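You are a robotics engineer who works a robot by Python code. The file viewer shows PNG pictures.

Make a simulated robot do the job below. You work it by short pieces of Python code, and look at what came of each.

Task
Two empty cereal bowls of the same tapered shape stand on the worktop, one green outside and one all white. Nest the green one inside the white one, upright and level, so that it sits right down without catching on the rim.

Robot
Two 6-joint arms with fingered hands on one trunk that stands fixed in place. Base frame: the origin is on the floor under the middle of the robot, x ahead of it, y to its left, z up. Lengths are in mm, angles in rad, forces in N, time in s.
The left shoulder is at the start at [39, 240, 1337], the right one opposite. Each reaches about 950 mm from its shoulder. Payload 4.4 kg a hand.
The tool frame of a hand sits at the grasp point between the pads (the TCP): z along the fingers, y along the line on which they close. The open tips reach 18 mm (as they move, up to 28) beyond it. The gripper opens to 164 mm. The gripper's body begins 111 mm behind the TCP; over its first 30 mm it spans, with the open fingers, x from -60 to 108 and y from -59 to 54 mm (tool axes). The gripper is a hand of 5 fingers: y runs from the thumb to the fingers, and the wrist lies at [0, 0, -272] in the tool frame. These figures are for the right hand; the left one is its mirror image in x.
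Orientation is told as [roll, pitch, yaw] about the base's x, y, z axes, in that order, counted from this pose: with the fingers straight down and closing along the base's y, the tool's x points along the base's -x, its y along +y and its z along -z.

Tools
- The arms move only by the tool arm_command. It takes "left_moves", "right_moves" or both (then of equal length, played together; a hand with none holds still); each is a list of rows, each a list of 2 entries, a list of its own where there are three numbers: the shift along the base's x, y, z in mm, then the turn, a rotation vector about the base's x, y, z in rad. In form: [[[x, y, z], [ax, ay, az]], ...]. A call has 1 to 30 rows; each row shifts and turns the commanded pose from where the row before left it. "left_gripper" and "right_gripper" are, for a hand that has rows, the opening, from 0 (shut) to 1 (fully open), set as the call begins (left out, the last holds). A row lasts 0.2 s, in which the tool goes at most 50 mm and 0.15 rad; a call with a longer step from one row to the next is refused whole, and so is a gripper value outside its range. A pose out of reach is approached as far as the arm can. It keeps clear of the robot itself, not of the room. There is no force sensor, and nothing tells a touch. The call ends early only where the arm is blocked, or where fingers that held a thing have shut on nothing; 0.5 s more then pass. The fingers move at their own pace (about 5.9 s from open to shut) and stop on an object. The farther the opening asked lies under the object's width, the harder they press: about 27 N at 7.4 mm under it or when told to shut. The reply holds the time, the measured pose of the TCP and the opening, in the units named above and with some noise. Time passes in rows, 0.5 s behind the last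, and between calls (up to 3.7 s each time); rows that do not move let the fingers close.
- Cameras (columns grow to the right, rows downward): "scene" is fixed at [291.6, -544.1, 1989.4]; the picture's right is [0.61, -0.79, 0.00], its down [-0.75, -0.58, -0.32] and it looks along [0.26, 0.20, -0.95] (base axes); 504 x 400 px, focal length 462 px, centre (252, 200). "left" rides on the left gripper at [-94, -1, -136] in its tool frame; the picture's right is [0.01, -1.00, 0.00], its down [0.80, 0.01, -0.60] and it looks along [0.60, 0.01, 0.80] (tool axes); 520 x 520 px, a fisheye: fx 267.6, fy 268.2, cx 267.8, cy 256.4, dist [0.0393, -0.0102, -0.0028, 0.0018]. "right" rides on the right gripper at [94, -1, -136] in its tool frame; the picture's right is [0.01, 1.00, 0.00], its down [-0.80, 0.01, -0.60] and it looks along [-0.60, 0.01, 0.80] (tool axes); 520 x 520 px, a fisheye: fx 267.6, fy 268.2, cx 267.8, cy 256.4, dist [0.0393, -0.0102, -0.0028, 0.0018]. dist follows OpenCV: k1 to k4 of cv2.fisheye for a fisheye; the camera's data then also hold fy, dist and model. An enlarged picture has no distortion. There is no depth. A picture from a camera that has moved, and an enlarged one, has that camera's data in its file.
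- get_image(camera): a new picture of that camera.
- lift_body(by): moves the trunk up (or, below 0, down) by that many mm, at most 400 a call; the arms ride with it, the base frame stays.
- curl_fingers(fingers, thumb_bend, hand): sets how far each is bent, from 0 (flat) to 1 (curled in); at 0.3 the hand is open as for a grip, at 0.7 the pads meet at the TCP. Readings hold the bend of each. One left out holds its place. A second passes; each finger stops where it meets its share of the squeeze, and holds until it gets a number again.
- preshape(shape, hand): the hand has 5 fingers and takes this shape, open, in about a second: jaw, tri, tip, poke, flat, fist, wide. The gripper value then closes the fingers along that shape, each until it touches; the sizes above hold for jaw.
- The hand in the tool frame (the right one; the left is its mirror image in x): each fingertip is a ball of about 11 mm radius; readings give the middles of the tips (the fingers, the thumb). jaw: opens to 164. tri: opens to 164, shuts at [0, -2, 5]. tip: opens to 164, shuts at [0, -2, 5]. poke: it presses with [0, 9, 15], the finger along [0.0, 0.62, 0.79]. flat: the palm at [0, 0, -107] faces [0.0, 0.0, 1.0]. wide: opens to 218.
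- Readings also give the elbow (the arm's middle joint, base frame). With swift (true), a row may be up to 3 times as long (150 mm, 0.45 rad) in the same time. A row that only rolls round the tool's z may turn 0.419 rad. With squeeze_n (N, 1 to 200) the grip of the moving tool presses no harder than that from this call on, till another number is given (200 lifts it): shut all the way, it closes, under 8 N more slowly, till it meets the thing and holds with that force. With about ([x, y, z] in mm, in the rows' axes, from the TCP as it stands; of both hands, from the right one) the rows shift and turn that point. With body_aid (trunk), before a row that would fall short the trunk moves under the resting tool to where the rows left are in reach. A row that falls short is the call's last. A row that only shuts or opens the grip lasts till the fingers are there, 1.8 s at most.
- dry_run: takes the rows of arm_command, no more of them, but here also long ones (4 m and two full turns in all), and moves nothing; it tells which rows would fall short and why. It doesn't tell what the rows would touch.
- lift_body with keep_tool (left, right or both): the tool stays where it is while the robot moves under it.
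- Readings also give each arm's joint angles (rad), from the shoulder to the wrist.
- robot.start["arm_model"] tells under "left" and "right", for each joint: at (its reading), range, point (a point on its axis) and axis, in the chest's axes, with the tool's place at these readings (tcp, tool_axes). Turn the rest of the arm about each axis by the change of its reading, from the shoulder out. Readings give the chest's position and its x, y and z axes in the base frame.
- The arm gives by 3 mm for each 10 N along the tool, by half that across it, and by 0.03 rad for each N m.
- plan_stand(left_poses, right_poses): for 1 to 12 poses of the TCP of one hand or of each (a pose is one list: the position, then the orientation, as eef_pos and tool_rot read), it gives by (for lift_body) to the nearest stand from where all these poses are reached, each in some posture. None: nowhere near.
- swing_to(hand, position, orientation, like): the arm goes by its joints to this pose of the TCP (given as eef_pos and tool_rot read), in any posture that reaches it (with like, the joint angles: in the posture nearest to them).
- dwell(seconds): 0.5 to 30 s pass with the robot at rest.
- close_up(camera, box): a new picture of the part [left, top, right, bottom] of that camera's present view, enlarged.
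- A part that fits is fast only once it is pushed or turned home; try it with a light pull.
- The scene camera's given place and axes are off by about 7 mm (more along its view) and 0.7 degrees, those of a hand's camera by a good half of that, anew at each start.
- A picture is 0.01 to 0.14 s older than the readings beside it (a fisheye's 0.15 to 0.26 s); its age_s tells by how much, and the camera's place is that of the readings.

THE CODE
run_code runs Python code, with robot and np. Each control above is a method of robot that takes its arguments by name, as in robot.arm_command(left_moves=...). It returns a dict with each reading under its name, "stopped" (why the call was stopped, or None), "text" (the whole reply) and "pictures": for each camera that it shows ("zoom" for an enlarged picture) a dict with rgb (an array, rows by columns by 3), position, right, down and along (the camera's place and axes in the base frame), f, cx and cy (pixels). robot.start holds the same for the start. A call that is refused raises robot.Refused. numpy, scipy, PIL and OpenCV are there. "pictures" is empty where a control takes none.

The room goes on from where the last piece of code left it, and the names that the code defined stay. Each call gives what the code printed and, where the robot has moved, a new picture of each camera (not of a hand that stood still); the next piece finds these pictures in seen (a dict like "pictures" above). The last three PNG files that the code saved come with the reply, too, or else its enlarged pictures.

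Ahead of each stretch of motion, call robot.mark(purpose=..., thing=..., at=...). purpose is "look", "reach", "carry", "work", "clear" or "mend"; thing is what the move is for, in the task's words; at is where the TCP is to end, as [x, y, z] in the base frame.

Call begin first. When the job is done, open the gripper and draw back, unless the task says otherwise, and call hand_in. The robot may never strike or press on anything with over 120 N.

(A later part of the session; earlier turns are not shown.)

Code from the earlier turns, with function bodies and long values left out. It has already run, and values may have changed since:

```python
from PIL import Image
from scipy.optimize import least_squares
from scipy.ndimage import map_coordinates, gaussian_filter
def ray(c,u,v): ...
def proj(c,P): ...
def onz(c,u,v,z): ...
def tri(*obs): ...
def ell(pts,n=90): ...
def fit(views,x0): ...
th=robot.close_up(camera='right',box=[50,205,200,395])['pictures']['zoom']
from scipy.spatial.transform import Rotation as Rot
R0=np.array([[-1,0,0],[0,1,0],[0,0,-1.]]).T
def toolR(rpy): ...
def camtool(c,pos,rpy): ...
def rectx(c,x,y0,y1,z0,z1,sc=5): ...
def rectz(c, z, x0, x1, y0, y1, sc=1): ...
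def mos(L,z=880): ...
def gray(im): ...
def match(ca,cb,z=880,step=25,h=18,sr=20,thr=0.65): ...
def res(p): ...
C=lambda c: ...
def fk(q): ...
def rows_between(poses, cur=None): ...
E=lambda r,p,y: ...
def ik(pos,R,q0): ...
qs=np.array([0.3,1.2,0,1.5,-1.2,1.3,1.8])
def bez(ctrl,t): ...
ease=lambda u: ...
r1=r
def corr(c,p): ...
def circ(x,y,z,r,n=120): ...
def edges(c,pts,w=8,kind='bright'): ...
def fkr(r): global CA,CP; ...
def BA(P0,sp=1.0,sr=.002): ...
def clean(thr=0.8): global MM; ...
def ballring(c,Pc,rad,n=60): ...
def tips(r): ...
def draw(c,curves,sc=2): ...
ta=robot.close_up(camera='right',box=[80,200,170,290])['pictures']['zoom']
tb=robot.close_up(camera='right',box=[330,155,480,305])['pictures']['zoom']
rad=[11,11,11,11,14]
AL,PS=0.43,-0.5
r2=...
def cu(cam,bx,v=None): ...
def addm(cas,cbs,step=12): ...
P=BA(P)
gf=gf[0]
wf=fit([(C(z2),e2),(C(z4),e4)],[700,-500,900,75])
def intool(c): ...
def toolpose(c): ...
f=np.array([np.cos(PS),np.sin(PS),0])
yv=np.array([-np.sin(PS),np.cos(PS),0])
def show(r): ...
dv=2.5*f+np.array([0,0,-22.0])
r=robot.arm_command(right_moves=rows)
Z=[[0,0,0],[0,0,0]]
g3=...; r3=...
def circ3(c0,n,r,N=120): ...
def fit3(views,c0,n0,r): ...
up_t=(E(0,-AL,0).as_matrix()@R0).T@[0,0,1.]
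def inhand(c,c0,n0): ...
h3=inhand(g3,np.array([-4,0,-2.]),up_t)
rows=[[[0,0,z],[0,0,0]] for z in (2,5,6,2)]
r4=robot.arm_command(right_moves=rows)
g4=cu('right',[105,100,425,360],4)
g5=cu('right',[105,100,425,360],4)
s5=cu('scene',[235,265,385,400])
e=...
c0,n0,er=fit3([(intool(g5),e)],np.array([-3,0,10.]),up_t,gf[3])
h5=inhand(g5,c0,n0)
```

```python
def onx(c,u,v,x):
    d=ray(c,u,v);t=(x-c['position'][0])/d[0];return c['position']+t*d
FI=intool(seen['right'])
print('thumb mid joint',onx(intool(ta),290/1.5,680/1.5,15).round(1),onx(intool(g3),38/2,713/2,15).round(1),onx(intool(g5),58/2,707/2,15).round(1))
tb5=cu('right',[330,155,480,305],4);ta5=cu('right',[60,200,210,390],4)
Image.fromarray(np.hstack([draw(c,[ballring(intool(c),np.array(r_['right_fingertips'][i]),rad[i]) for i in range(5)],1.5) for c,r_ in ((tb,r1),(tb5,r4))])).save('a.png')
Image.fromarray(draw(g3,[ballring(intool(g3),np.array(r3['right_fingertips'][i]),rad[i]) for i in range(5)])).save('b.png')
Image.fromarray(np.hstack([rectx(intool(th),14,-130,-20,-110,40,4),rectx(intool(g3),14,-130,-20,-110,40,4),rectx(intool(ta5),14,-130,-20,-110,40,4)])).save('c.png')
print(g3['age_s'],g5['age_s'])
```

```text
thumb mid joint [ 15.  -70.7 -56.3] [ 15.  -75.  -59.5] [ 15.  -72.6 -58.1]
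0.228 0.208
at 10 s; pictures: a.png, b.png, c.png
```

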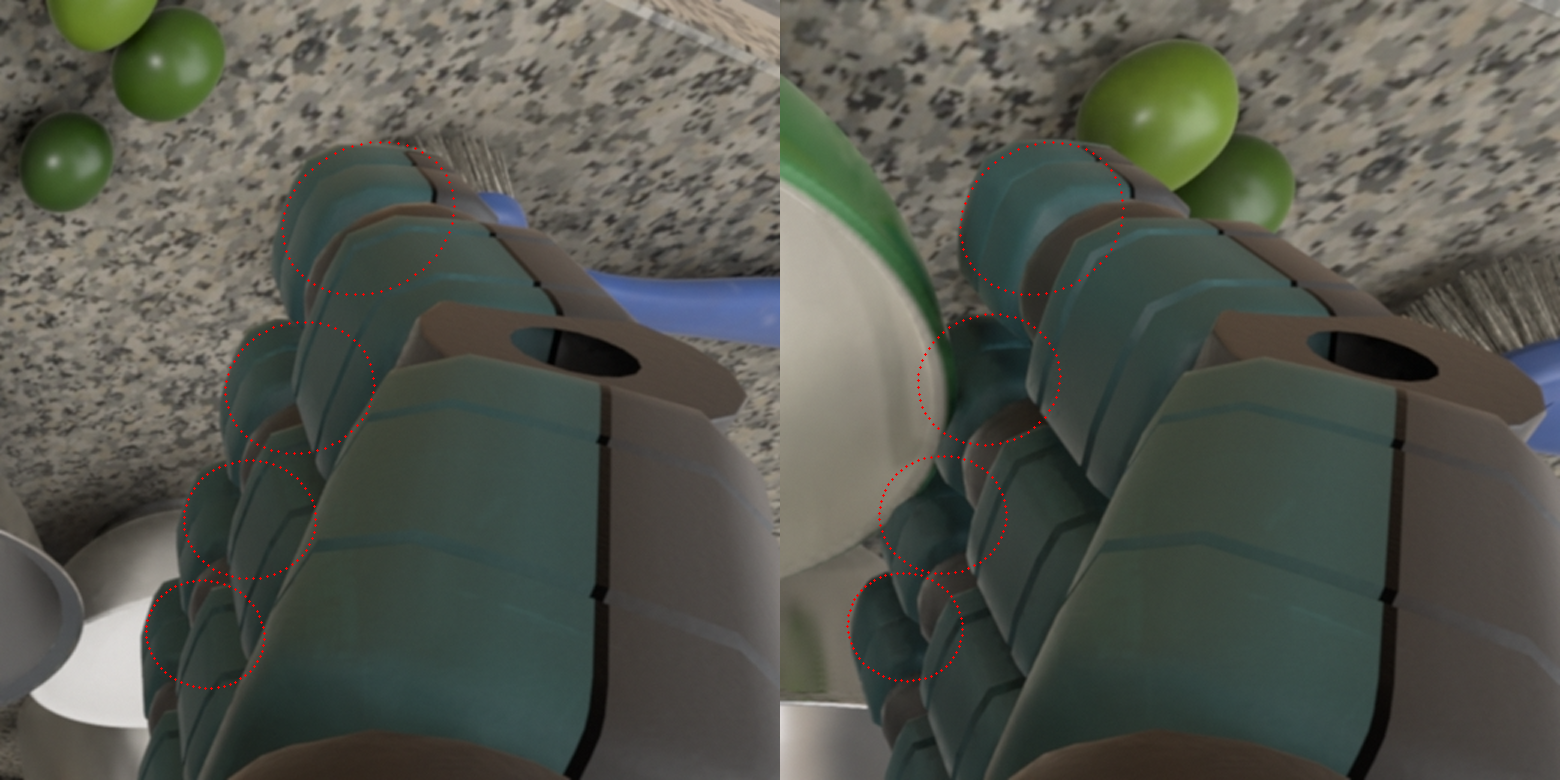

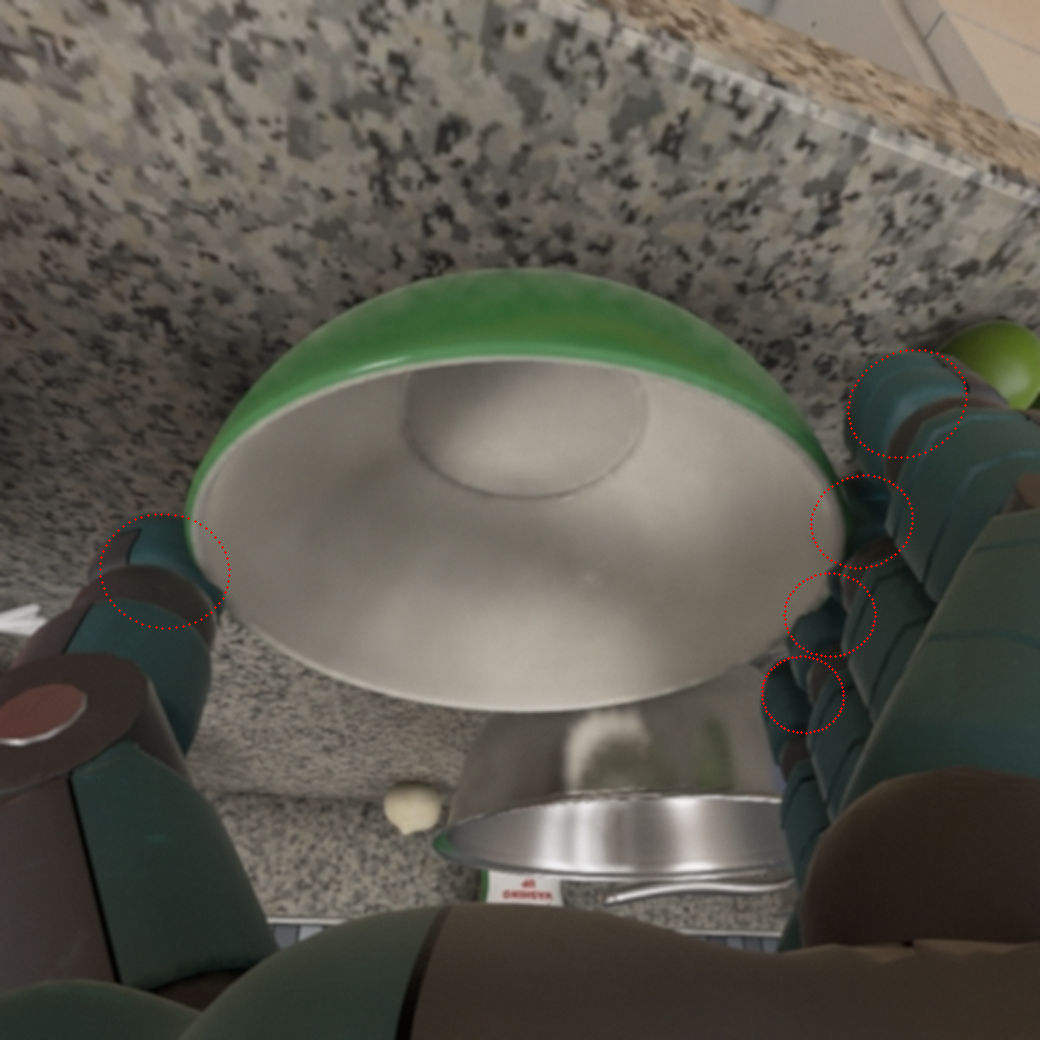

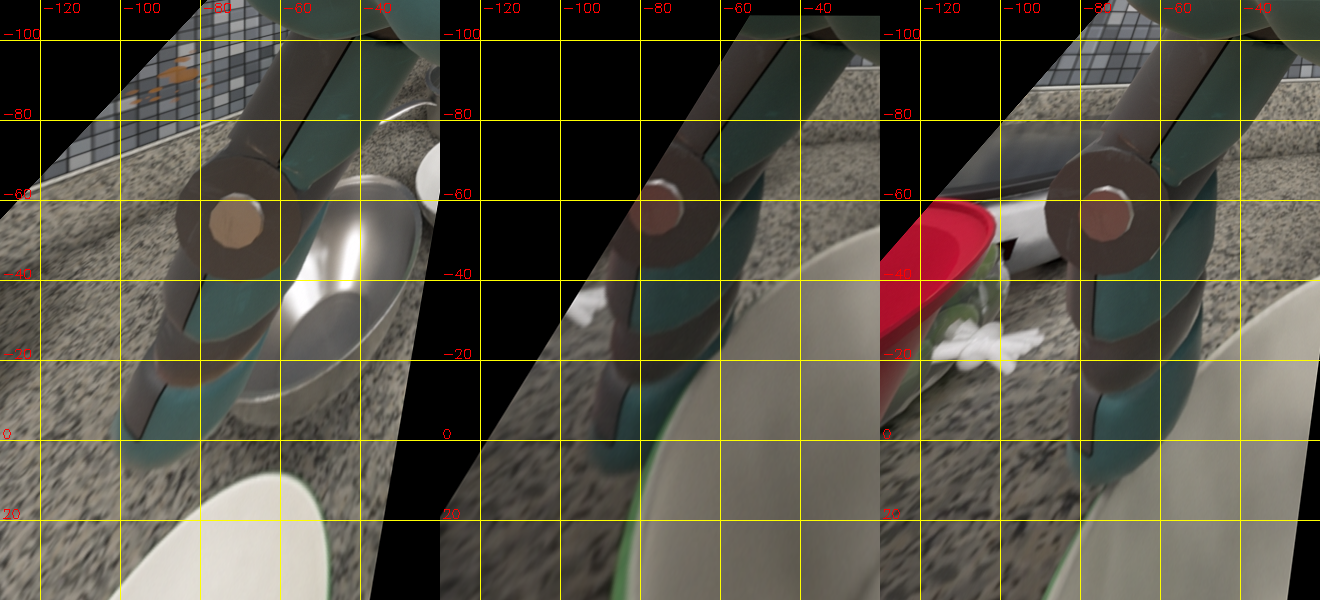

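```python
robot.mark(purpose='mend',thing='green bowl',at=[423,-621,950])
r5=robot.arm_command(right_moves=[[[0,0,z],[0,0,0]] for z in (4,4,1,0)],right_gripper=1.0);show(r5)
g6=cu('right',[75,80,445,380],5);s6=cu('scene',[235,265,385,400])
Image.fromarray(draw(g6,[ballring(intool(g6),np.array(r5['right_fingertips'][i]),rad[i]) for i in range(5)])).save('a.png')
Image.fromarray(draw(s6,[proj(C(s6),circ(*gf))])).save('b.png')
```

```text
{'stopped': None, 'time_s': 11.4, 'right_eef_pos': [423.3, -621.3, 948.1], 'right_tool_rot': [0.003, -0.428, -0.499], 'right_grip_width': 163.8, 'right_bend': [0.3, 0.26], 'right_fingertips': [[42.8, 92.5, 5.6], [14.0, 92.4, 6.5], [-14.2, 92.2, 5.7], [-42.8, 92.8, 5.4], [0.5, -98.3, 3.4]], 'right_joint angles': [-0.302, 1.459, 0.0, 1.847, -2.07, 0.997, 2.396], 'chest position': [8.8, -2.7, 1328.2]}
at 11 s; pictures: scene, right, a.png, b.png
```

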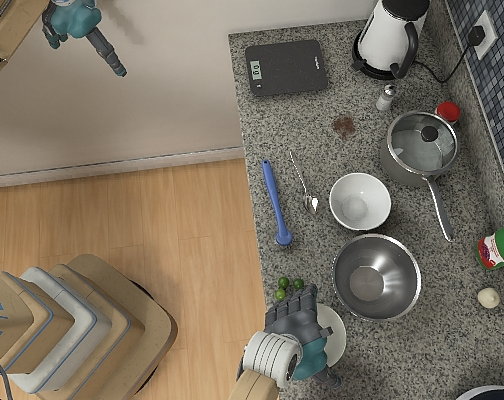

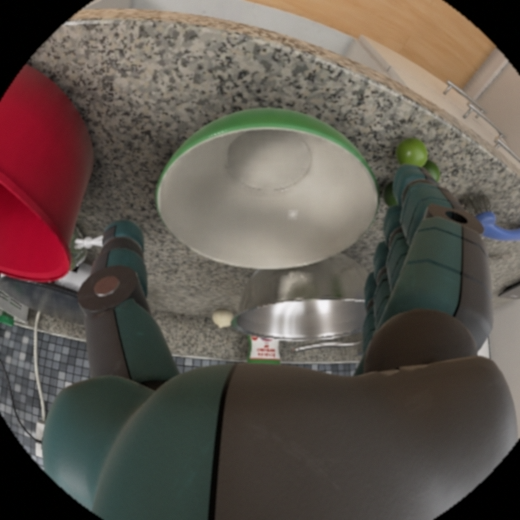

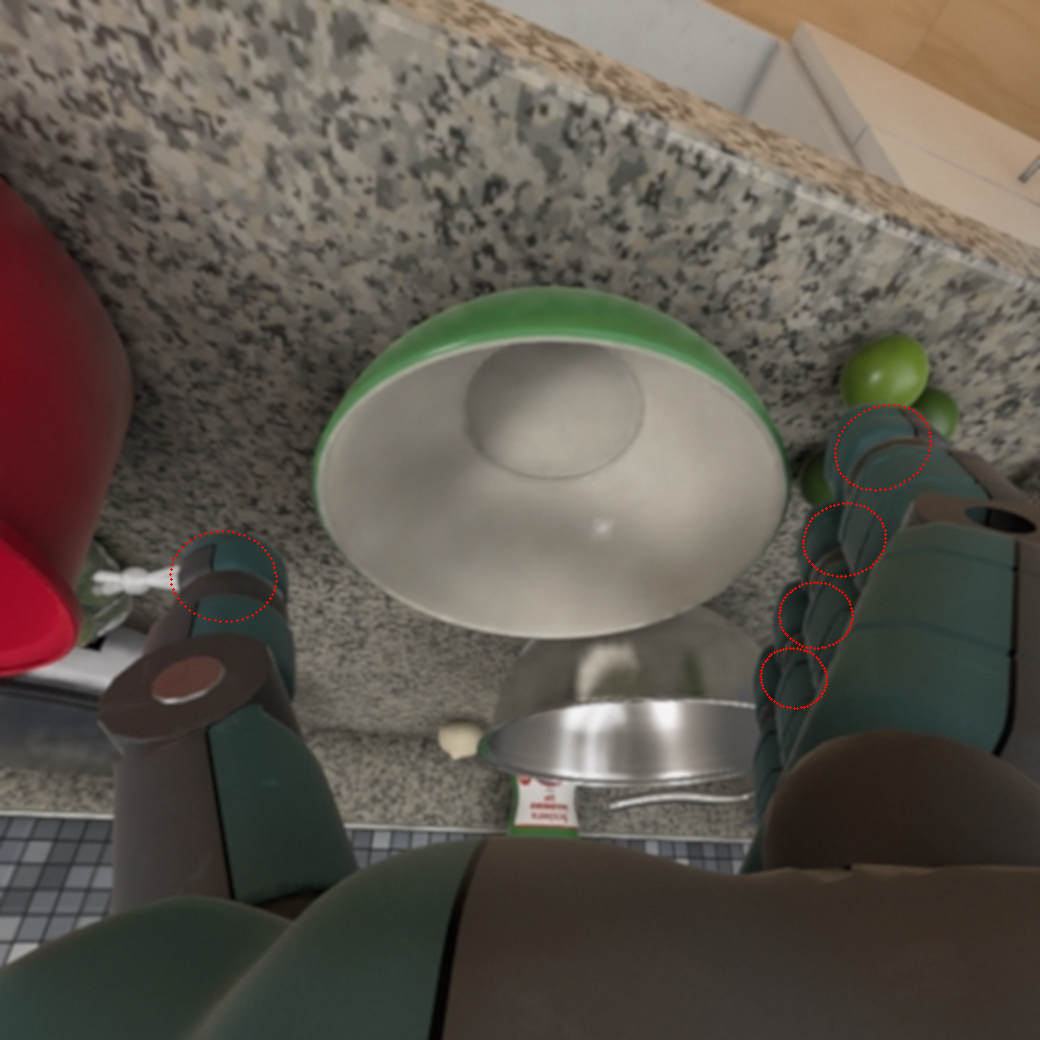

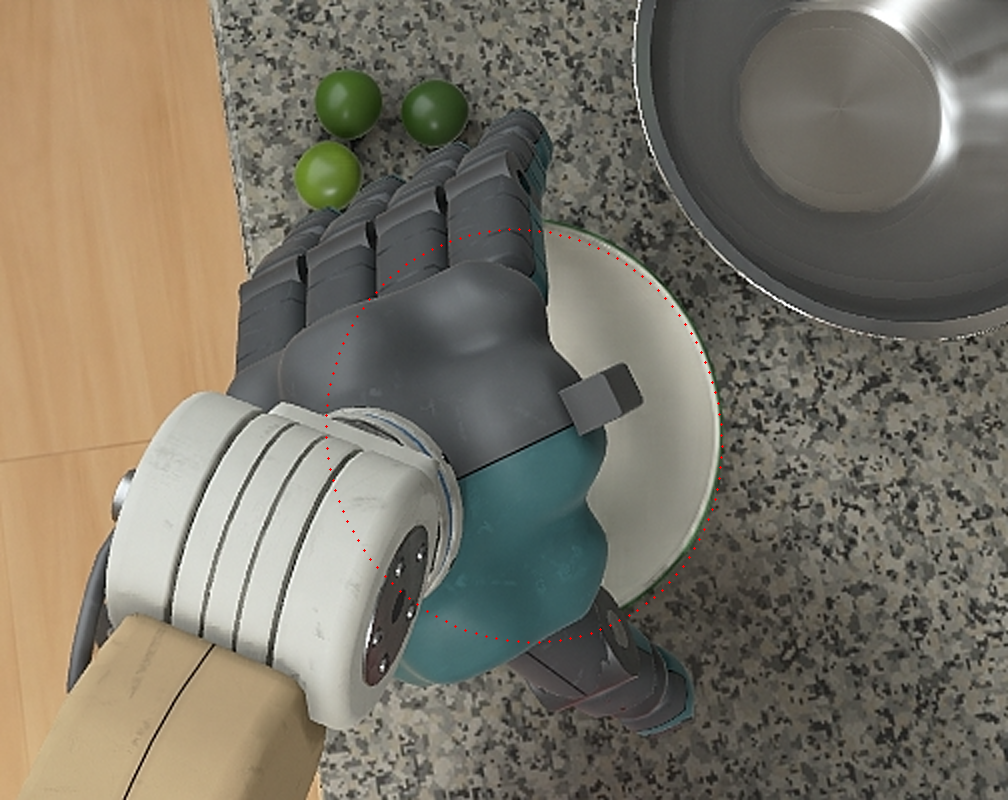

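```python
e=edges(g6,np.array([(320,480),(400,380),(555,338),(700,378),(785,480),(720,590),(550,637),(380,585)])/2,w=5)
c0,n0,er=fit3([(intool(g6),e)],np.array([5,0,20.]),up_t,gf[3]);h6=inhand(g6,c0,n0)
Rc=E(0,-AL,PS).as_matrix()@R0
d6=Rc@h6[0];print('rim centre from TCP fwd/side/up',d6@f,d6@yv,d6[2])
# outer profile from the near silhouette in g3
im=g3['rgb'].astype(float);gr=gaussian_filter(im[...,1]-(im[...,0]+im[...,2])/2,1)
sil=[]
for u in range(100,410,2):
    v=np.where(gr[100:280,u]>22)[0]
    if len(v): sil.append((u,100+v[0]-0.5))
sil=np.array(sil);ci=intool(g3);D=ray(ci,sil[:,0],sil[:,1])
for dp in range(2,50,3):
    cc=h3[0]-dp*h3[1];t=((cc-ci['position'])@h3[1])/(D@h3[1]);rr=np.linalg.norm(ci['position']+t[:,None]*D-cc,axis=1);k=len(rr)//2
    print(dp,rr[:k].min().round(1),rr[k:].min().round(1),end=' | ')
print()
curm=(np.array([423.3,-621,949]),E(0,-AL,PS))
for al in (0.43,0.45):
  for ps2 in (0,-0.06):
    q,e,m=ik(np.array([754,-533,932]),E(0.04,-al,ps2),qs);print('W',al,ps2,q.round(2),round(e,1),round(m))
    print(robot.dry_run(right_moves=rows_between([([424,-618,919],E(.04,-al,PS)),([424,-616,960],E(.04,-al,PS)),([480,-550,1020],E(.04,-al,PS*.8)),([756,-533,1030],E(.04,-al,ps2)),([756,-533,928],E(.04,-al,ps2))],curm))['text'].split('\n')[0][:120])
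```

```text
in hand [ 5.1  3.3 20.2] tilt vs level deg [-0.  -0.5  0. ] 0.26
rim centre from TCP fwd/side/up 3.805739756347895 3.3150541864500394 -20.457106881371832
2 74.6 74.7 | 5 74.1 73.9 | 8 73.5 73.1 | 11 72.9 72.5 | 14 72.3 71.8 | 17 71.4 71.0 | 20 70.2 70.1 | 23 68.8 69.0 | 26 67.4 67.6 | 29 65.7 66.0 | 32 63.9 64.1 | 35 62.1 62.0 | 38 60.1 60.0 | 41 58.1 58.0 | 44 56.1 55.9 | 47 54.1 53.9 | 
W 0.43 0 [ 1.1   0.66  0.    0.18 -2.45  1.05  1.05] 1.4 0
right hand would fall short: row 5 (row 5: the arm is stretched; short by 33.0 mm and 0.0 rad; the last pose is in reach
W 0.43 -0.06 [ 1.04  0.66  0.    0.31 -2.48  1.1   1.18] 0.0 -21
right hand would fall short: row 5 (row 5: the arm is stretched; short by 11.0 mm and 0.0 rad; the last pose is in reach
W 0.45 0 [ 1.03  0.67  0.    0.32 -2.44  1.09  1.1 ] 0.0 -23
right hand would fall short: row 5 (row 5: the arm is stretched; short by 11.0 mm and 0.0 rad; the last pose is in reach
W 0.45 -0.06 [ 0.98  0.66  0.    0.42 -2.47  1.12  1.22] 0.0 -39
every row is in reach
at 11 s; pictures: scene
```

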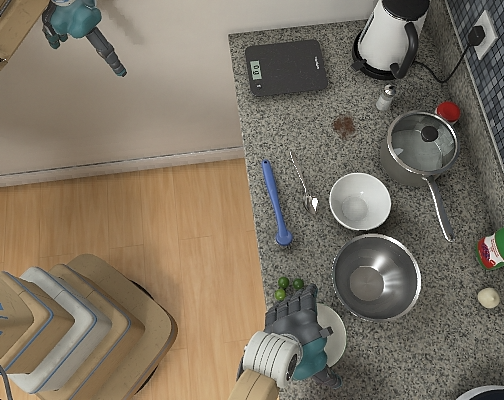

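```python
AL2,RO=0.45,0.04
pa=np.array([423.3,-621,949]);cur=(pa,E(0,-AL,PS))
pm=pa+4.6*f+4.6*yv;pe=pm+[0,0,-30.5]
N=6;path=[]
for i in range(1,N+1):
    t=ease(i/N);u=min(1,t*1.6)
    path.append((bez([pa,pm+[0,0,-6],pm+[0,0,-16],pe],t),E(RO*u,-(AL+(AL2-AL)*u),PS)))
robot.mark(purpose='mend',thing='green bowl',at=[float(round(x)) for x in pe])
r6=robot.arm_command(right_moves=rows_between(path,cur));cur=path[-1];show(r6)
up_t=(E(RO,-AL2,0).as_matrix()@R0).T@[0,0,1.]
def rel(r_,h_):
    for t in r_['right_fingertips']:
        d=np.array(t)-h_[0];hh=d@h_[1];print('  ',t,'above rim',hh.round(1),'radial',np.sqrt(d@d-hh**2).round(1))
g7=cu('right',[75,80,445,380],6)
h7=inhand(g7,(cur[1].as_matrix()@R0).T@(-0.8*f-1.3*yv+[0,0,10]),up_t);rel(r6,h7)
def pic(g,r_,h_,name='a.png'): Image.fromarray(draw(g,[proj(intool(g),circ3(*h_,gf[3]))]+[ballring(intool(g),np.array(r_['right_fingertips'][i]),rad[i]) for i in range(5)])).save(name)
pic(g7,r6,h7)
```

```text
{'stopped': None, 'time_s': 13.0, 'right_eef_pos': [428.0, -618.9, 917.8], 'right_tool_rot': [0.037, -0.444, -0.502], 'right_grip_width': 163.9, 'right_bend': [0.3, 0.26], 'right_fingertips': [[42.8, 92.5, 5.6], [14.0, 92.4, 6.5], [-14.2, 92.2, 5.7], [-42.8, 92.8, 5.4], [0.0, -98.1, 2.8]], 'right_joint angles': [-0.274, 1.33, 0.0, 1.801, -2.136, 0.99, 2.321], 'chest position': [8.3, -2.6, 1328.3]}
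in hand [-4.3 -0.5 -8.2] tilt vs level deg [-0.1 -0.5  0. ] 0.21
   [42.8, 92.5, 5.6] above rim -29.4 radial 101.0
   [14.0, 92.4, 6.5] above rim -17.9 radial 94.2
   [-14.2, 92.2, 5.7] above rim -5.1 radial 94.2
   [-42.8, 92.8, 5.4] above rim 7.4 radial 101.6
   [0.0, -98.1, 2.8] above rim -15.1 radial 97.1
at 13 s; pictures: scene, right, a.png
```

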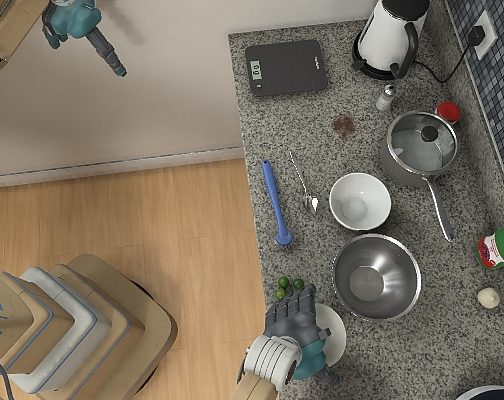

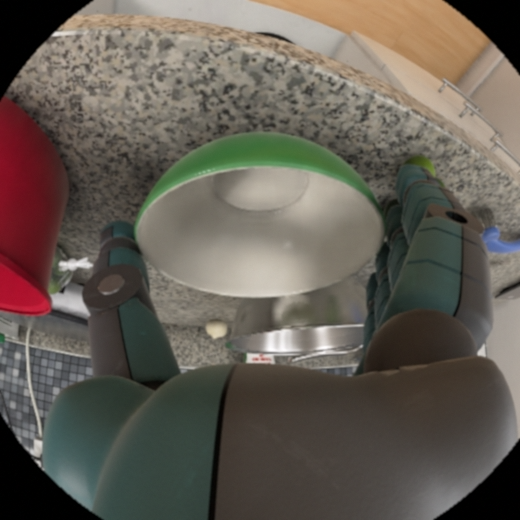

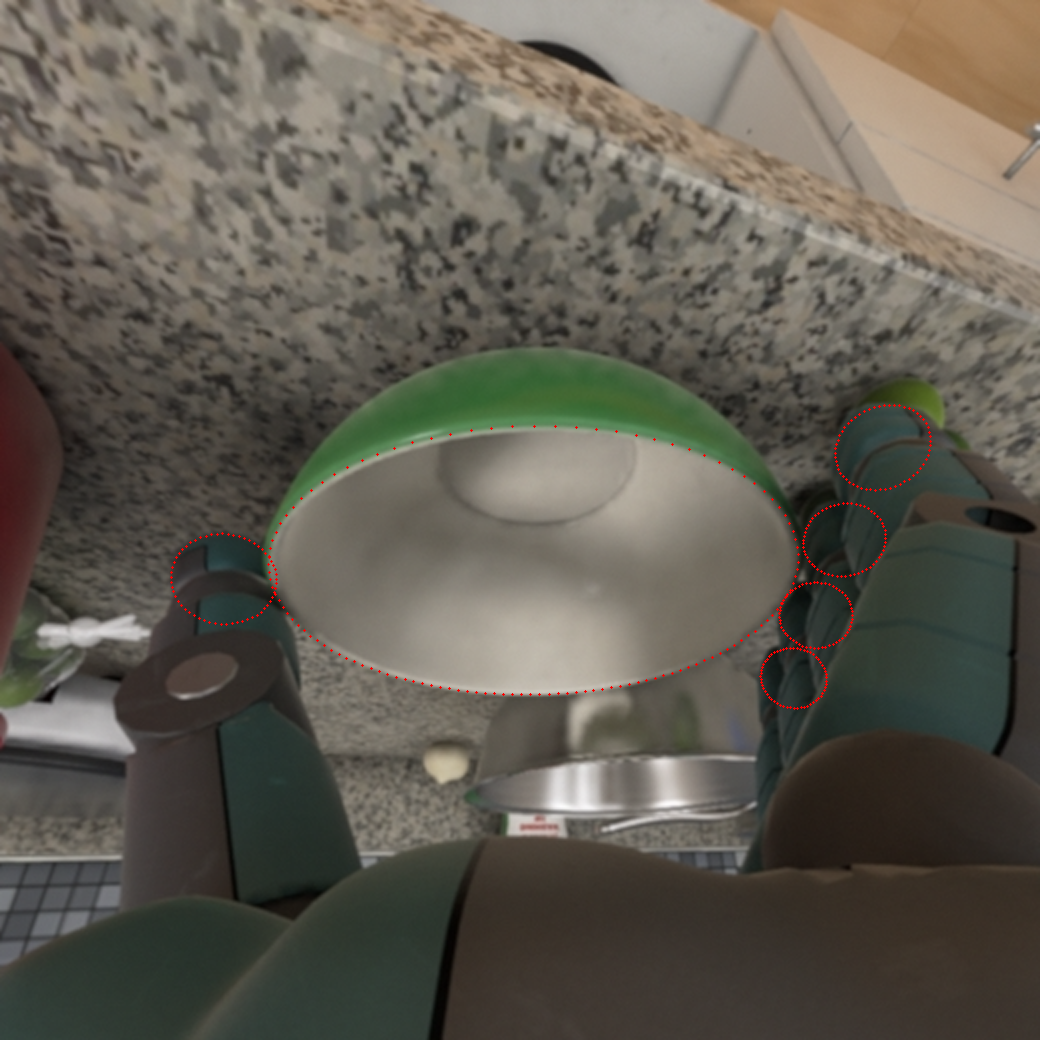

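```python
r7=robot.arm_command(right_moves=[Z]*6,right_gripper=0.6,squeeze_n=200);show(r7)
g8=cu('right',[75,80,445,380],7)
h8=inhand(g8,*h7);rel(r7,h8);pic(g8,r7,h8)
s8=cu('scene',[235,265,385,400]);Image.fromarray(draw(s8,[])).save('b.png')
```

```text
{'stopped': None, 'time_s': 15.8, 'right_eef_pos': [428.7, -618.6, 917.1], 'right_tool_rot': [0.042, -0.444, -0.502], 'right_grip_width': 150.2, 'right_bend': [0.36, 0.3], 'right_fingertips': [[42.5, 80.4, 7.0], [14.0, 79.3, 6.4], [-14.4, 79.7, 7.2], [-43.1, 79.9, 6.9], [-0.3, -96.2, 2.6]], 'right_joint angles': [-0.274, 1.33, 0.0, 1.799, -2.131, 0.988, 2.318], 'chest position': [8.7, -2.5, 1328.2]}
in hand [-4.3 -1.6 -8.7] tilt vs level deg [ 0.  -0.6 -0. ] 0.22
   [42.5, 80.4, 7.0] above rim -31.1 radial 90.5
   [14.0, 79.3, 6.4] above rim -18.5 radial 82.2
   [-14.4, 79.7, 7.2] above rim -7.1 radial 83.1
   [-43.1, 79.9, 6.9] above rim 5.3 radial 91.4
   [-0.3, -96.2, 2.6] above rim -15.4 radial 94.2
at 16 s; pictures: scene, right, a.png, b.png
```

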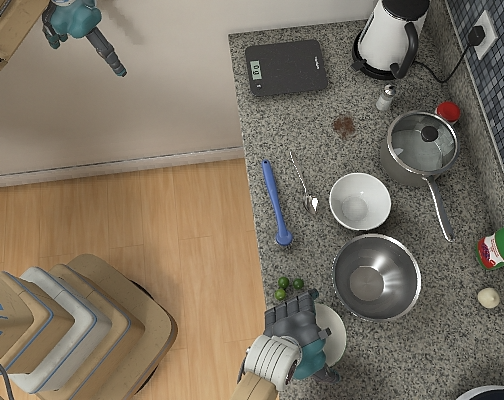

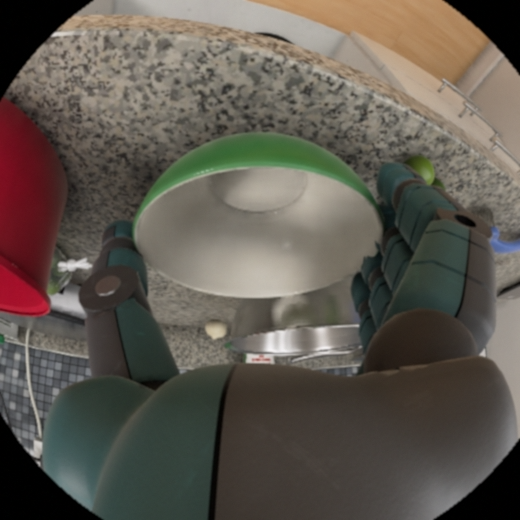

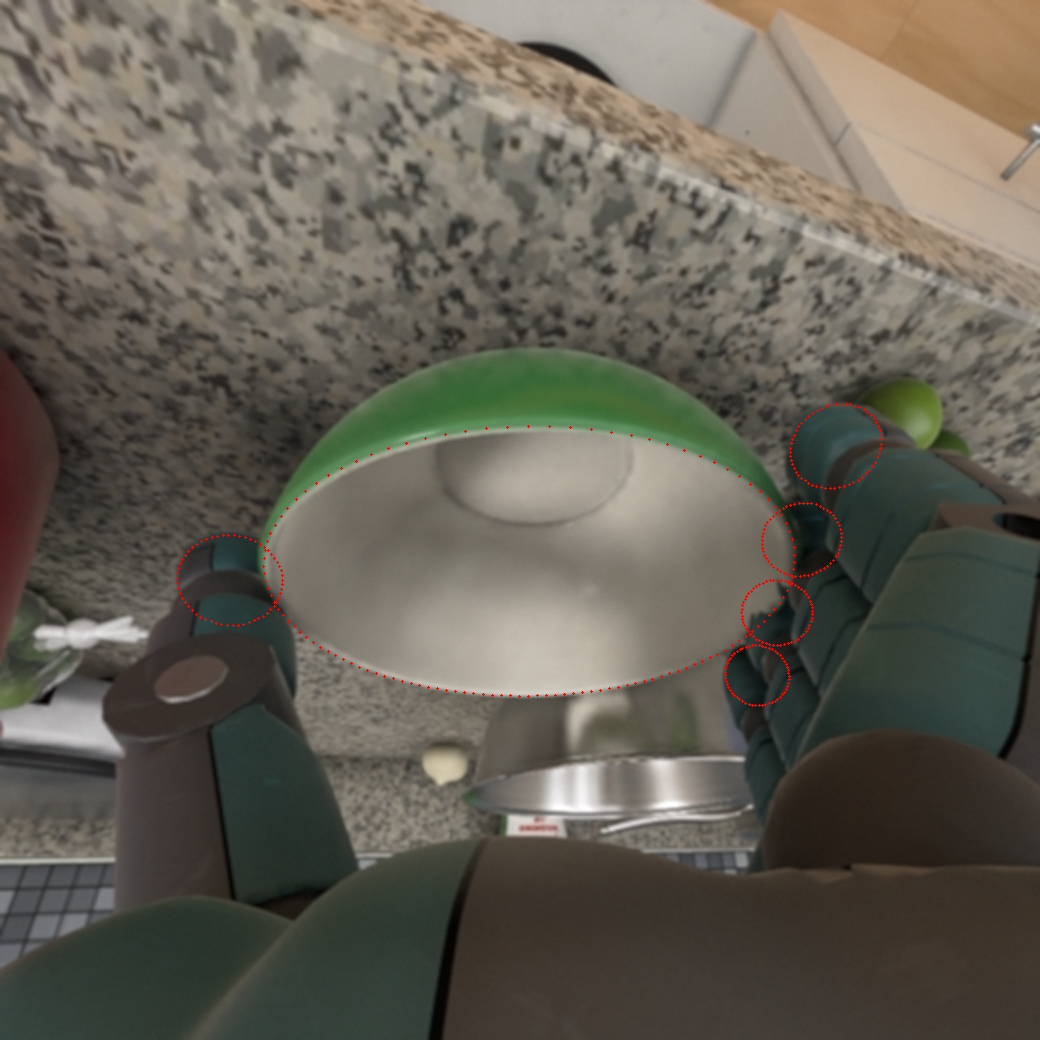

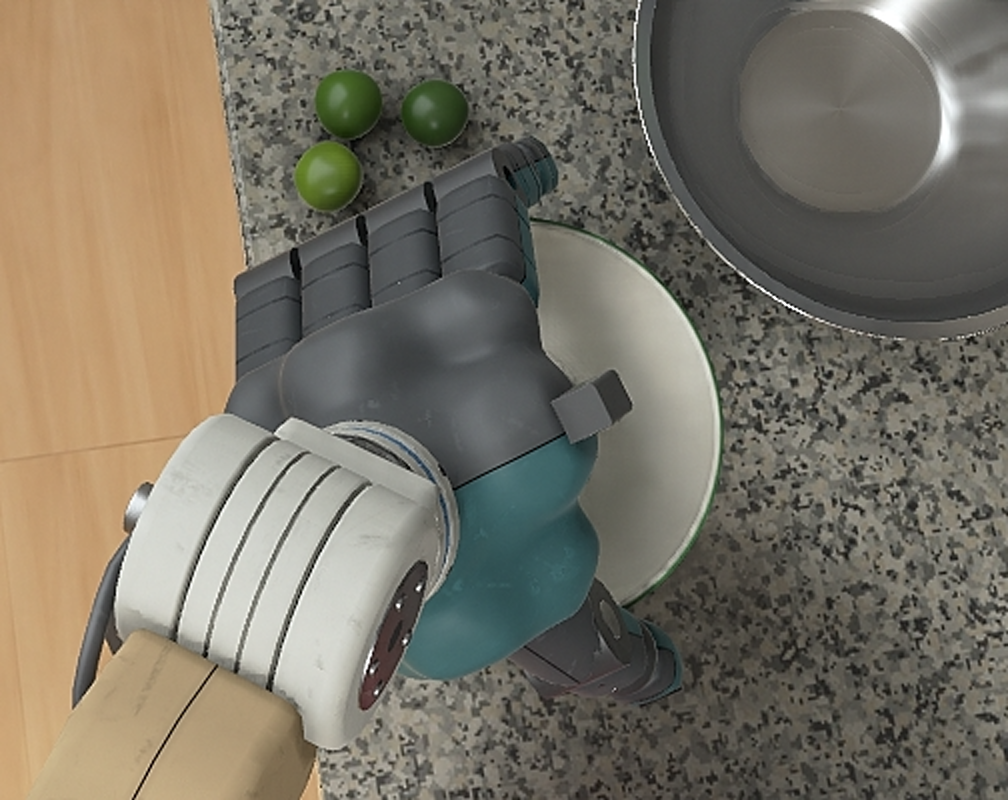

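```python
ca_=cu('right',[100,215,175,290],7);cb_=cu('right',[340,205,415,280],7)
Image.fromarray(np.hstack([draw(c,[proj(intool(c),circ3(*h8,gf[3],720))]+[ballring(intool(c),np.array(r7['right_fingertips'][i]),rad[i]) for i in range(5)],1.5) for c in (ca_,cb_)])).save('a.png')
sc_=cu('scene',[290,335,374,400]);Image.fromarray(draw(sc_,[])).save('b.png')
print(r7['text'])
```

```text
time_s: 15.8
left_eef_pos: [653.4, 241.5, 995.7]
left_tool_rot: [0.001, 0.002, 0.0]
left_grip_width: 163.8
left_shape: jaw
left_bend: [0.3, 0.3]
left_fingertips: [[-43.7, 93.5, 5.5], [-13.3, 92.8, 5.9], [12.8, 93.2, 5.4], [43.4, 93.5, 6.4], [-0.2, -96.9, 3.5]]
left_joint angles: [0.942, 0.274, 0.0, 1.108, 0.316, -2.014, 1.735]
left_elbow: [341.4, 287.8, 1157.2]
right_eef_pos: [428.7, -618.6, 917.1]
right_tool_rot: [0.042, -0.444, -0.502]
right_grip_width: 150.2
right_shape: tri
right_bend: [0.36, 0.3]
right_fingertips: [[42.5, 80.4, 7.0], [14.0, 79.3, 6.4], [-14.4, 79.7, 7.2], [-43.1, 79.9, 6.9], [-0.3, -96.2, 2.6]]
right_joint angles: [-0.274, 1.33, 0.0, 1.799, -2.131, 0.988, 2.318]
right_elbow: [-3.3, -584.7, 1244.6]
right joints allow a turn about the tool's z of: [0.698, -5.236]
trunk travel left (down, up): [-581.0, 161.0]
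chest position: [8.7, -2.5, 1328.2]
chest axes: [[0.9999, 0.0, -0.0118], [0.0, 1.0, 0.0026], [0.0118, -0.0026, 0.9999]]
at 16 s; pictures: a.png, b.png
```

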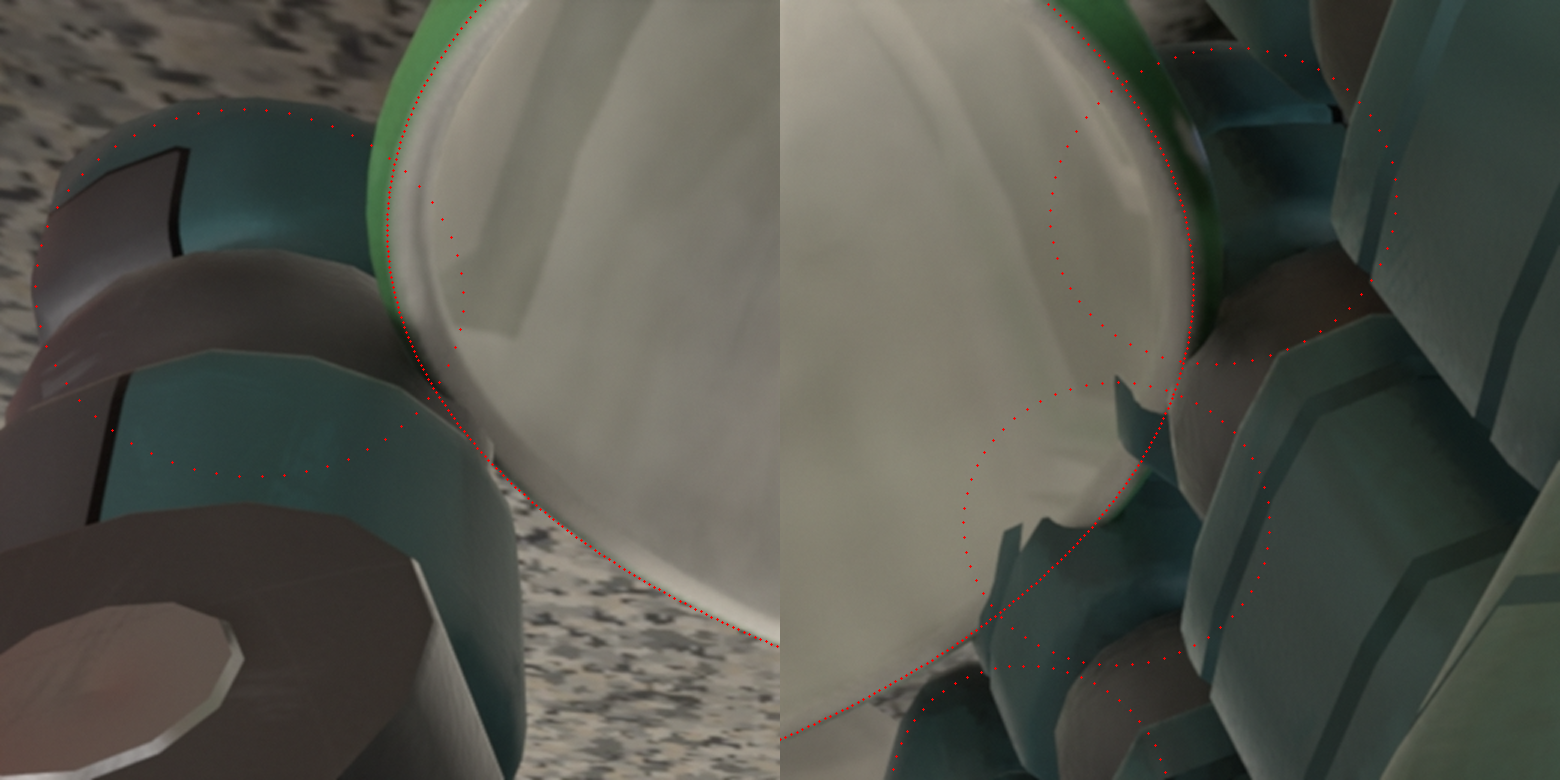

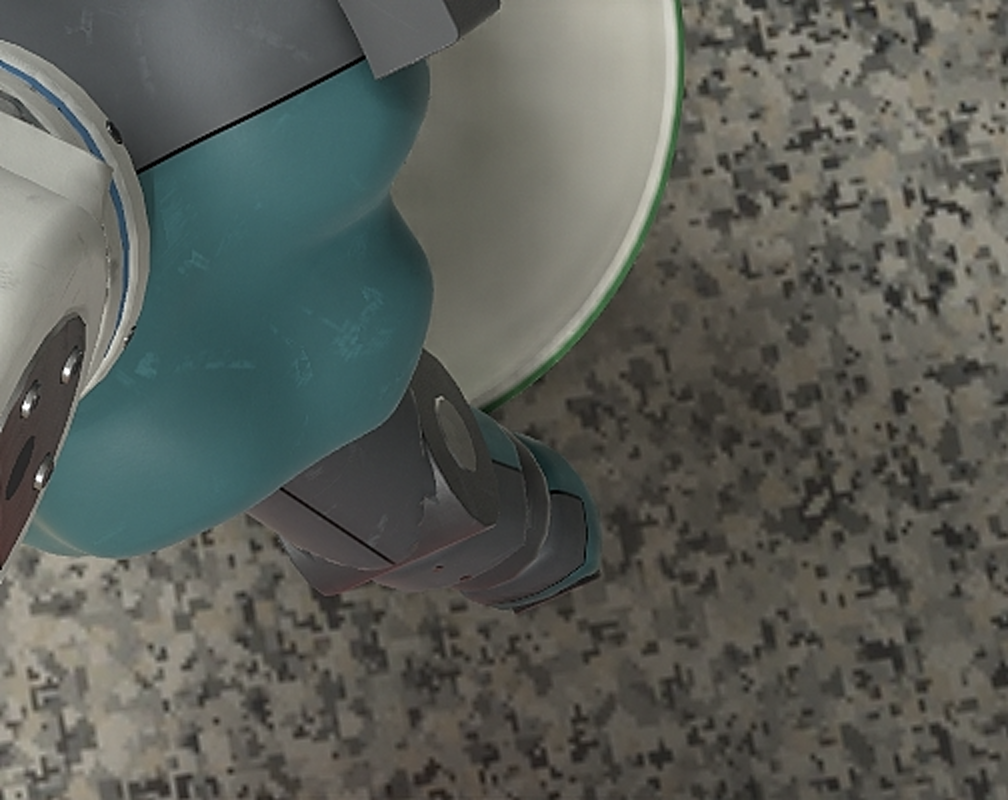

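```python
robot.mark(purpose='carry',thing='green bowl',at=[754,-533,936])
r8=robot.arm_command(right_moves=[[[0,0,z],[0,0,0]] for z in (1.5,3,2.5)]);show(r8);cur=(cur[0]+[0,0,7],cur[1])
g9=cu('right',[75,80,445,380],8)
h9=inhand(g9,*h8);rel(r8,h9);pic(g9,r8,h9)
```

```text
{'stopped': None, 'time_s': 17.0, 'right_eef_pos': [427.4, -619.2, 925.8], 'right_tool_rot': [0.046, -0.446, -0.504], 'right_grip_width': 148.6, 'right_bend': [0.37, 0.31], 'right_fingertips': [[43.0, 78.6, 7.2], [14.3, 79.4, 6.7], [-13.1, 79.3, 6.3], [-43.3, 78.7, 7.4], [-0.3, -96.2, 2.6]], 'right_joint angles': [-0.29, 1.367, 0.0, 1.815, -2.112, 0.969, 2.342], 'chest position': [9.2, -3.2, 1328.2]}
in hand [-4.2 -2.  -9.2] tilt vs level deg [ 0.2 -0.9 -0.1] 0.22
   [43.0, 78.6, 7.2] above rim -31.4 radial 89.5
   [14.3, 79.4, 6.7] above rim -18.9 radial 82.9
   [-13.1, 79.3, 6.3] above rim -7.0 radial 83.0
   [-43.3, 78.7, 7.4] above rim 4.7 radial 91.1
   [-0.3, -96.2, 2.6] above rim -16.1 radial 93.6
at 17 s; pictures: scene, right, a.png
```

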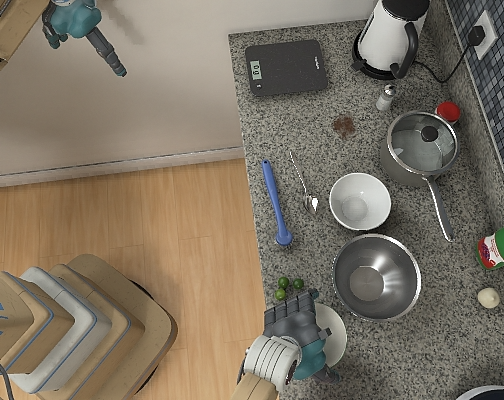

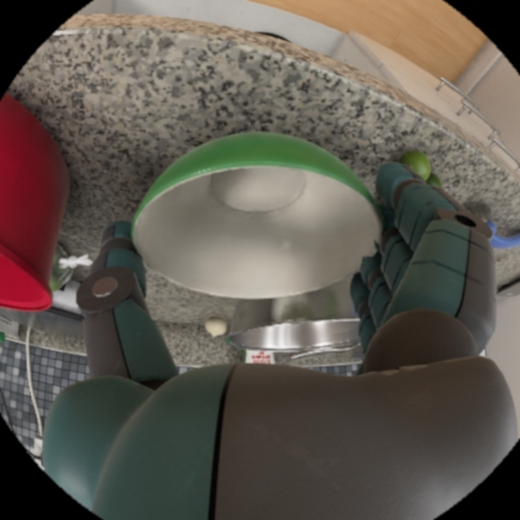

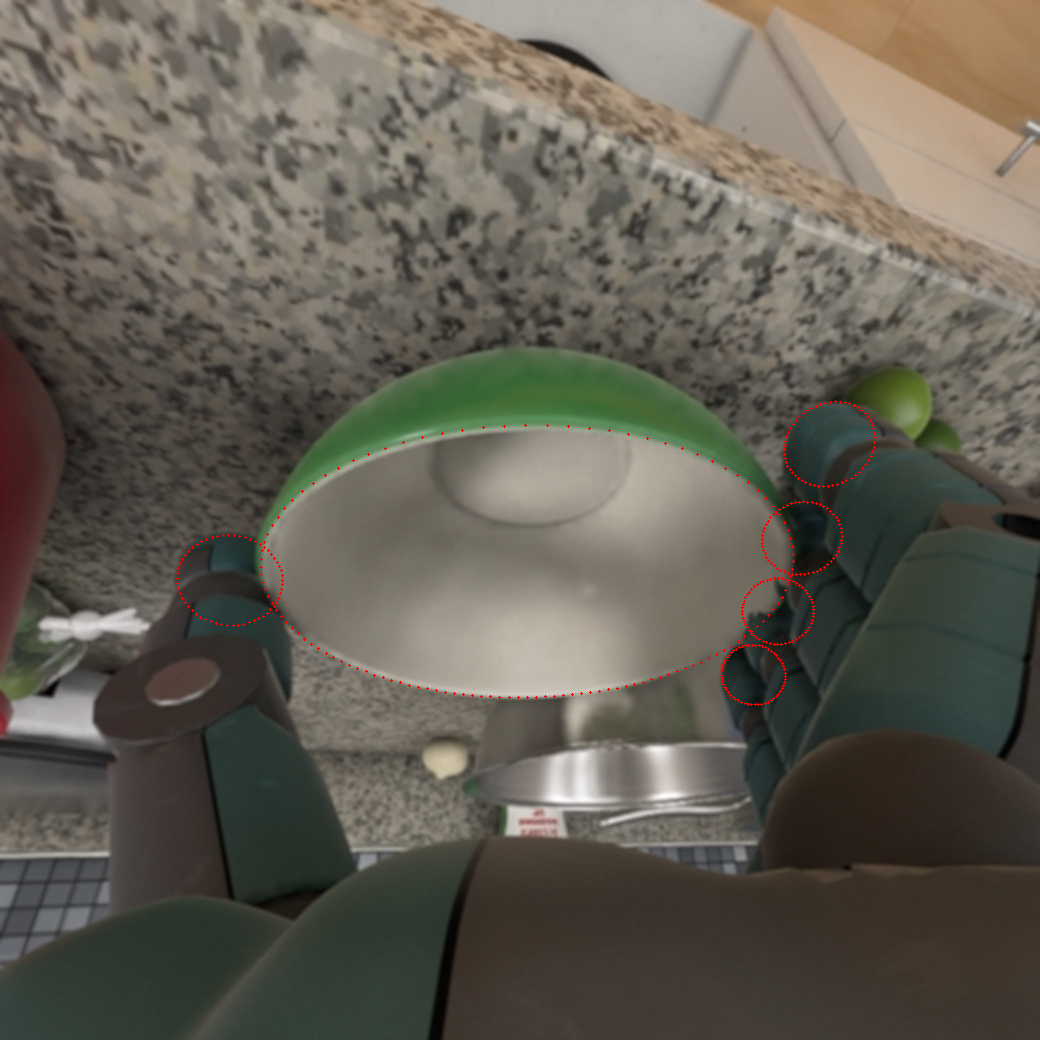

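```python
PS2=-0.04
Rw=E(RO,-AL2,PS2)
pa=np.array([428,-618.9,924.8]);cur=(pa,cur[1])
# bowl centre = TCP(read) + R*(in-hand) - 1.8 mm along tool y (camera offset)
tgt=wf[0][:3]-(Rw.as_matrix()@R0)@(h9[0]-[0,1.8,0]);print('TCP for rims coinciding',tgt)
pe=np.array([tgt[0],tgt[1],1012])
N=18;path=[]
for i in range(1,N+1):
    t=ease(i/N)
    path.append((bez([pa,[432,-612,1000],[500,-500,1055],[700,-525,1055],pe],t),E(RO,-AL2,PS+(PS2-PS)*ease(t))))
q=np.array(r8['right_joint angles']);ok=True
for p,R in path:
    q,e,m=ik(p,R,q);ok&=e<0.5 and m<-35
    print(p.round(),q.round(2),round(e,1),round(m),'bottom',round(p[2]-58.5),'to steel',round(np.hypot(p[0]-614,p[1]+661)-175))
rows=rows_between(path,cur);print(max(np.linalg.norm(r[0]) for r in rows))
t=robot.dry_run(right_moves=rows+[[[0,0,-82],[0,0,0]]])['text'];print(t)
if ok and t.startswith('every'):
    r9=robot.arm_command(right_moves=rows);cur=path[-1];show(r9)
    g10=cu('right',[75,50,445,350],3)
    h10=inhand(g10,*h9);rel(r9,h10);pic(g10,r9,h10)
```

```text
TCP for rims coinciding [ 754.68859132 -528.82367201  919.22279427]
[ 428. -619.  927.] [-0.29  1.37  0.    1.82 -2.11  0.97  2.34] 0.0 -121 bottom 869 to steel 16
[ 429. -617.  935.] [-0.3   1.4   0.    1.83 -2.09  0.97  2.35] 0.0 -115 bottom 876 to steel 15
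[ 431. -614.  946.] [-0.3   1.44  0.    1.84 -2.06  0.96  2.37] 0.0 -106 bottom 888 to steel 14
[ 437. -607.  961.] [-0.29  1.48  0.    1.86 -2.03  0.96  2.38] 0.0 -96 bottom 902 to steel 10
[ 446. -597.  976.] [-0.26  1.5   0.    1.88 -2.    0.99  2.37] 0.0 -92 bottom 918 to steel 5
[ 461. -584.  992.] [-0.18  1.48  0.    1.88 -1.99  1.06  2.33] 0.0 -96 bottom 934 to steel -4
[ 483. -570. 1008.] [-0.06  1.4   0.    1.86 -2.    1.18  2.26] 0.0 -112 bottom 949 to steel -15
[ 511. -556. 1020.] [ 0.08  1.29  0.    1.82 -2.04  1.31  2.17] 0.0 -136 bottom 962 to steel -28
[ 544. -543. 1030.] [ 0.22  1.17  0.    1.74 -2.1   1.43  2.05] 0.0 -159 bottom 972 to steel -38
[ 582. -534. 1037.] [ 0.36  1.06  0.    1.63 -2.17  1.51  1.92] 0.0 -174 bottom 978 to steel -44
[ 620. -528. 1039.] [ 0.49  0.96  0.    1.49 -2.24  1.54  1.79] 0.0 -174 bottom 981 to steel -42
[ 657. -526. 1039.] [ 0.61  0.88  0.    1.33 -2.31  1.54  1.67] 0.0 -163 bottom 980 to steel -33
[ 689. -525. 1035.] [ 0.71  0.83  0.    1.16 -2.36  1.51  1.56] 0.0 -145 bottom 977 to steel -20
[ 715. -526. 1030.] [ 0.8   0.78  0.    1.   -2.4   1.46  1.46] 0.0 -124 bottom 971 to steel -6
[ 734. -527. 1023.] [ 0.87  0.75  0.    0.86 -2.43  1.41  1.39] 0.0 -104 bottom 965 to steel 5
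[ 746. -528. 1018.] [ 0.93  0.74  0.    0.75 -2.45  1.37  1.34] 0.0 -88 bottom 959 to steel 12
[ 753. -529. 1014.] [ 0.96  0.72  0.    0.68 -2.46  1.34  1.31] 0.0 -77 bottom 955 to steel 17
[ 755. -529. 1012.] [ 0.97  0.72  0.    0.65 -2.47  1.33  1.31] 0.0 -74 bottom 954 to steel 18
39.10276346206633
every row is in reach
right fingertips at the last pose, as now bent (base frame): [[722.0, -448.0, 909.0], [748.0, -449.0, 921.0], [774.0, -450.0, 934.0], [800.0, -451.0, 946.0], [755.0, -625.0, 925.0]]
{'stopped': None, 'time_s': 21.1, 'right_eef_pos': [755.8, -530.2, 1013.9], 'right_tool_rot': [0.044, -0.444, -0.035], 'right_grip_width': 148.5, 'right_bend': [0.37, 0.31], 'right_fingertips': [[43.0, 78.6, 7.2], [14.3, 79.4, 6.7], [-13.1, 79.3, 6.3], [-43.3, 78.7, 7.4], [-0.5, -96.4, 2.9]], 'right_joint angles': [0.969, 0.73, 0.0, 0.668, -2.457, 1.337, 1.302], 'chest position': [13.3, -2.8, 1328.1]}
in hand [-4.1 -2.5 -9. ] tilt vs level deg [ 0.2 -1.1 -0.1] 0.24
   [43.0, 78.6, 7.2] above rim -31.1 radial 89.9
   [14.3, 79.4, 6.7] above rim -18.6 radial 83.3
   [-13.1, 79.3, 6.3] above rim -6.8 radial 83.4
   [-43.3, 78.7, 7.4] above rim 4.8 radial 91.5
   [-0.5, -96.4, 2.9] above rim -16.1 radial 93.4
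at 21 s; pictures: scene, right, a.png
```

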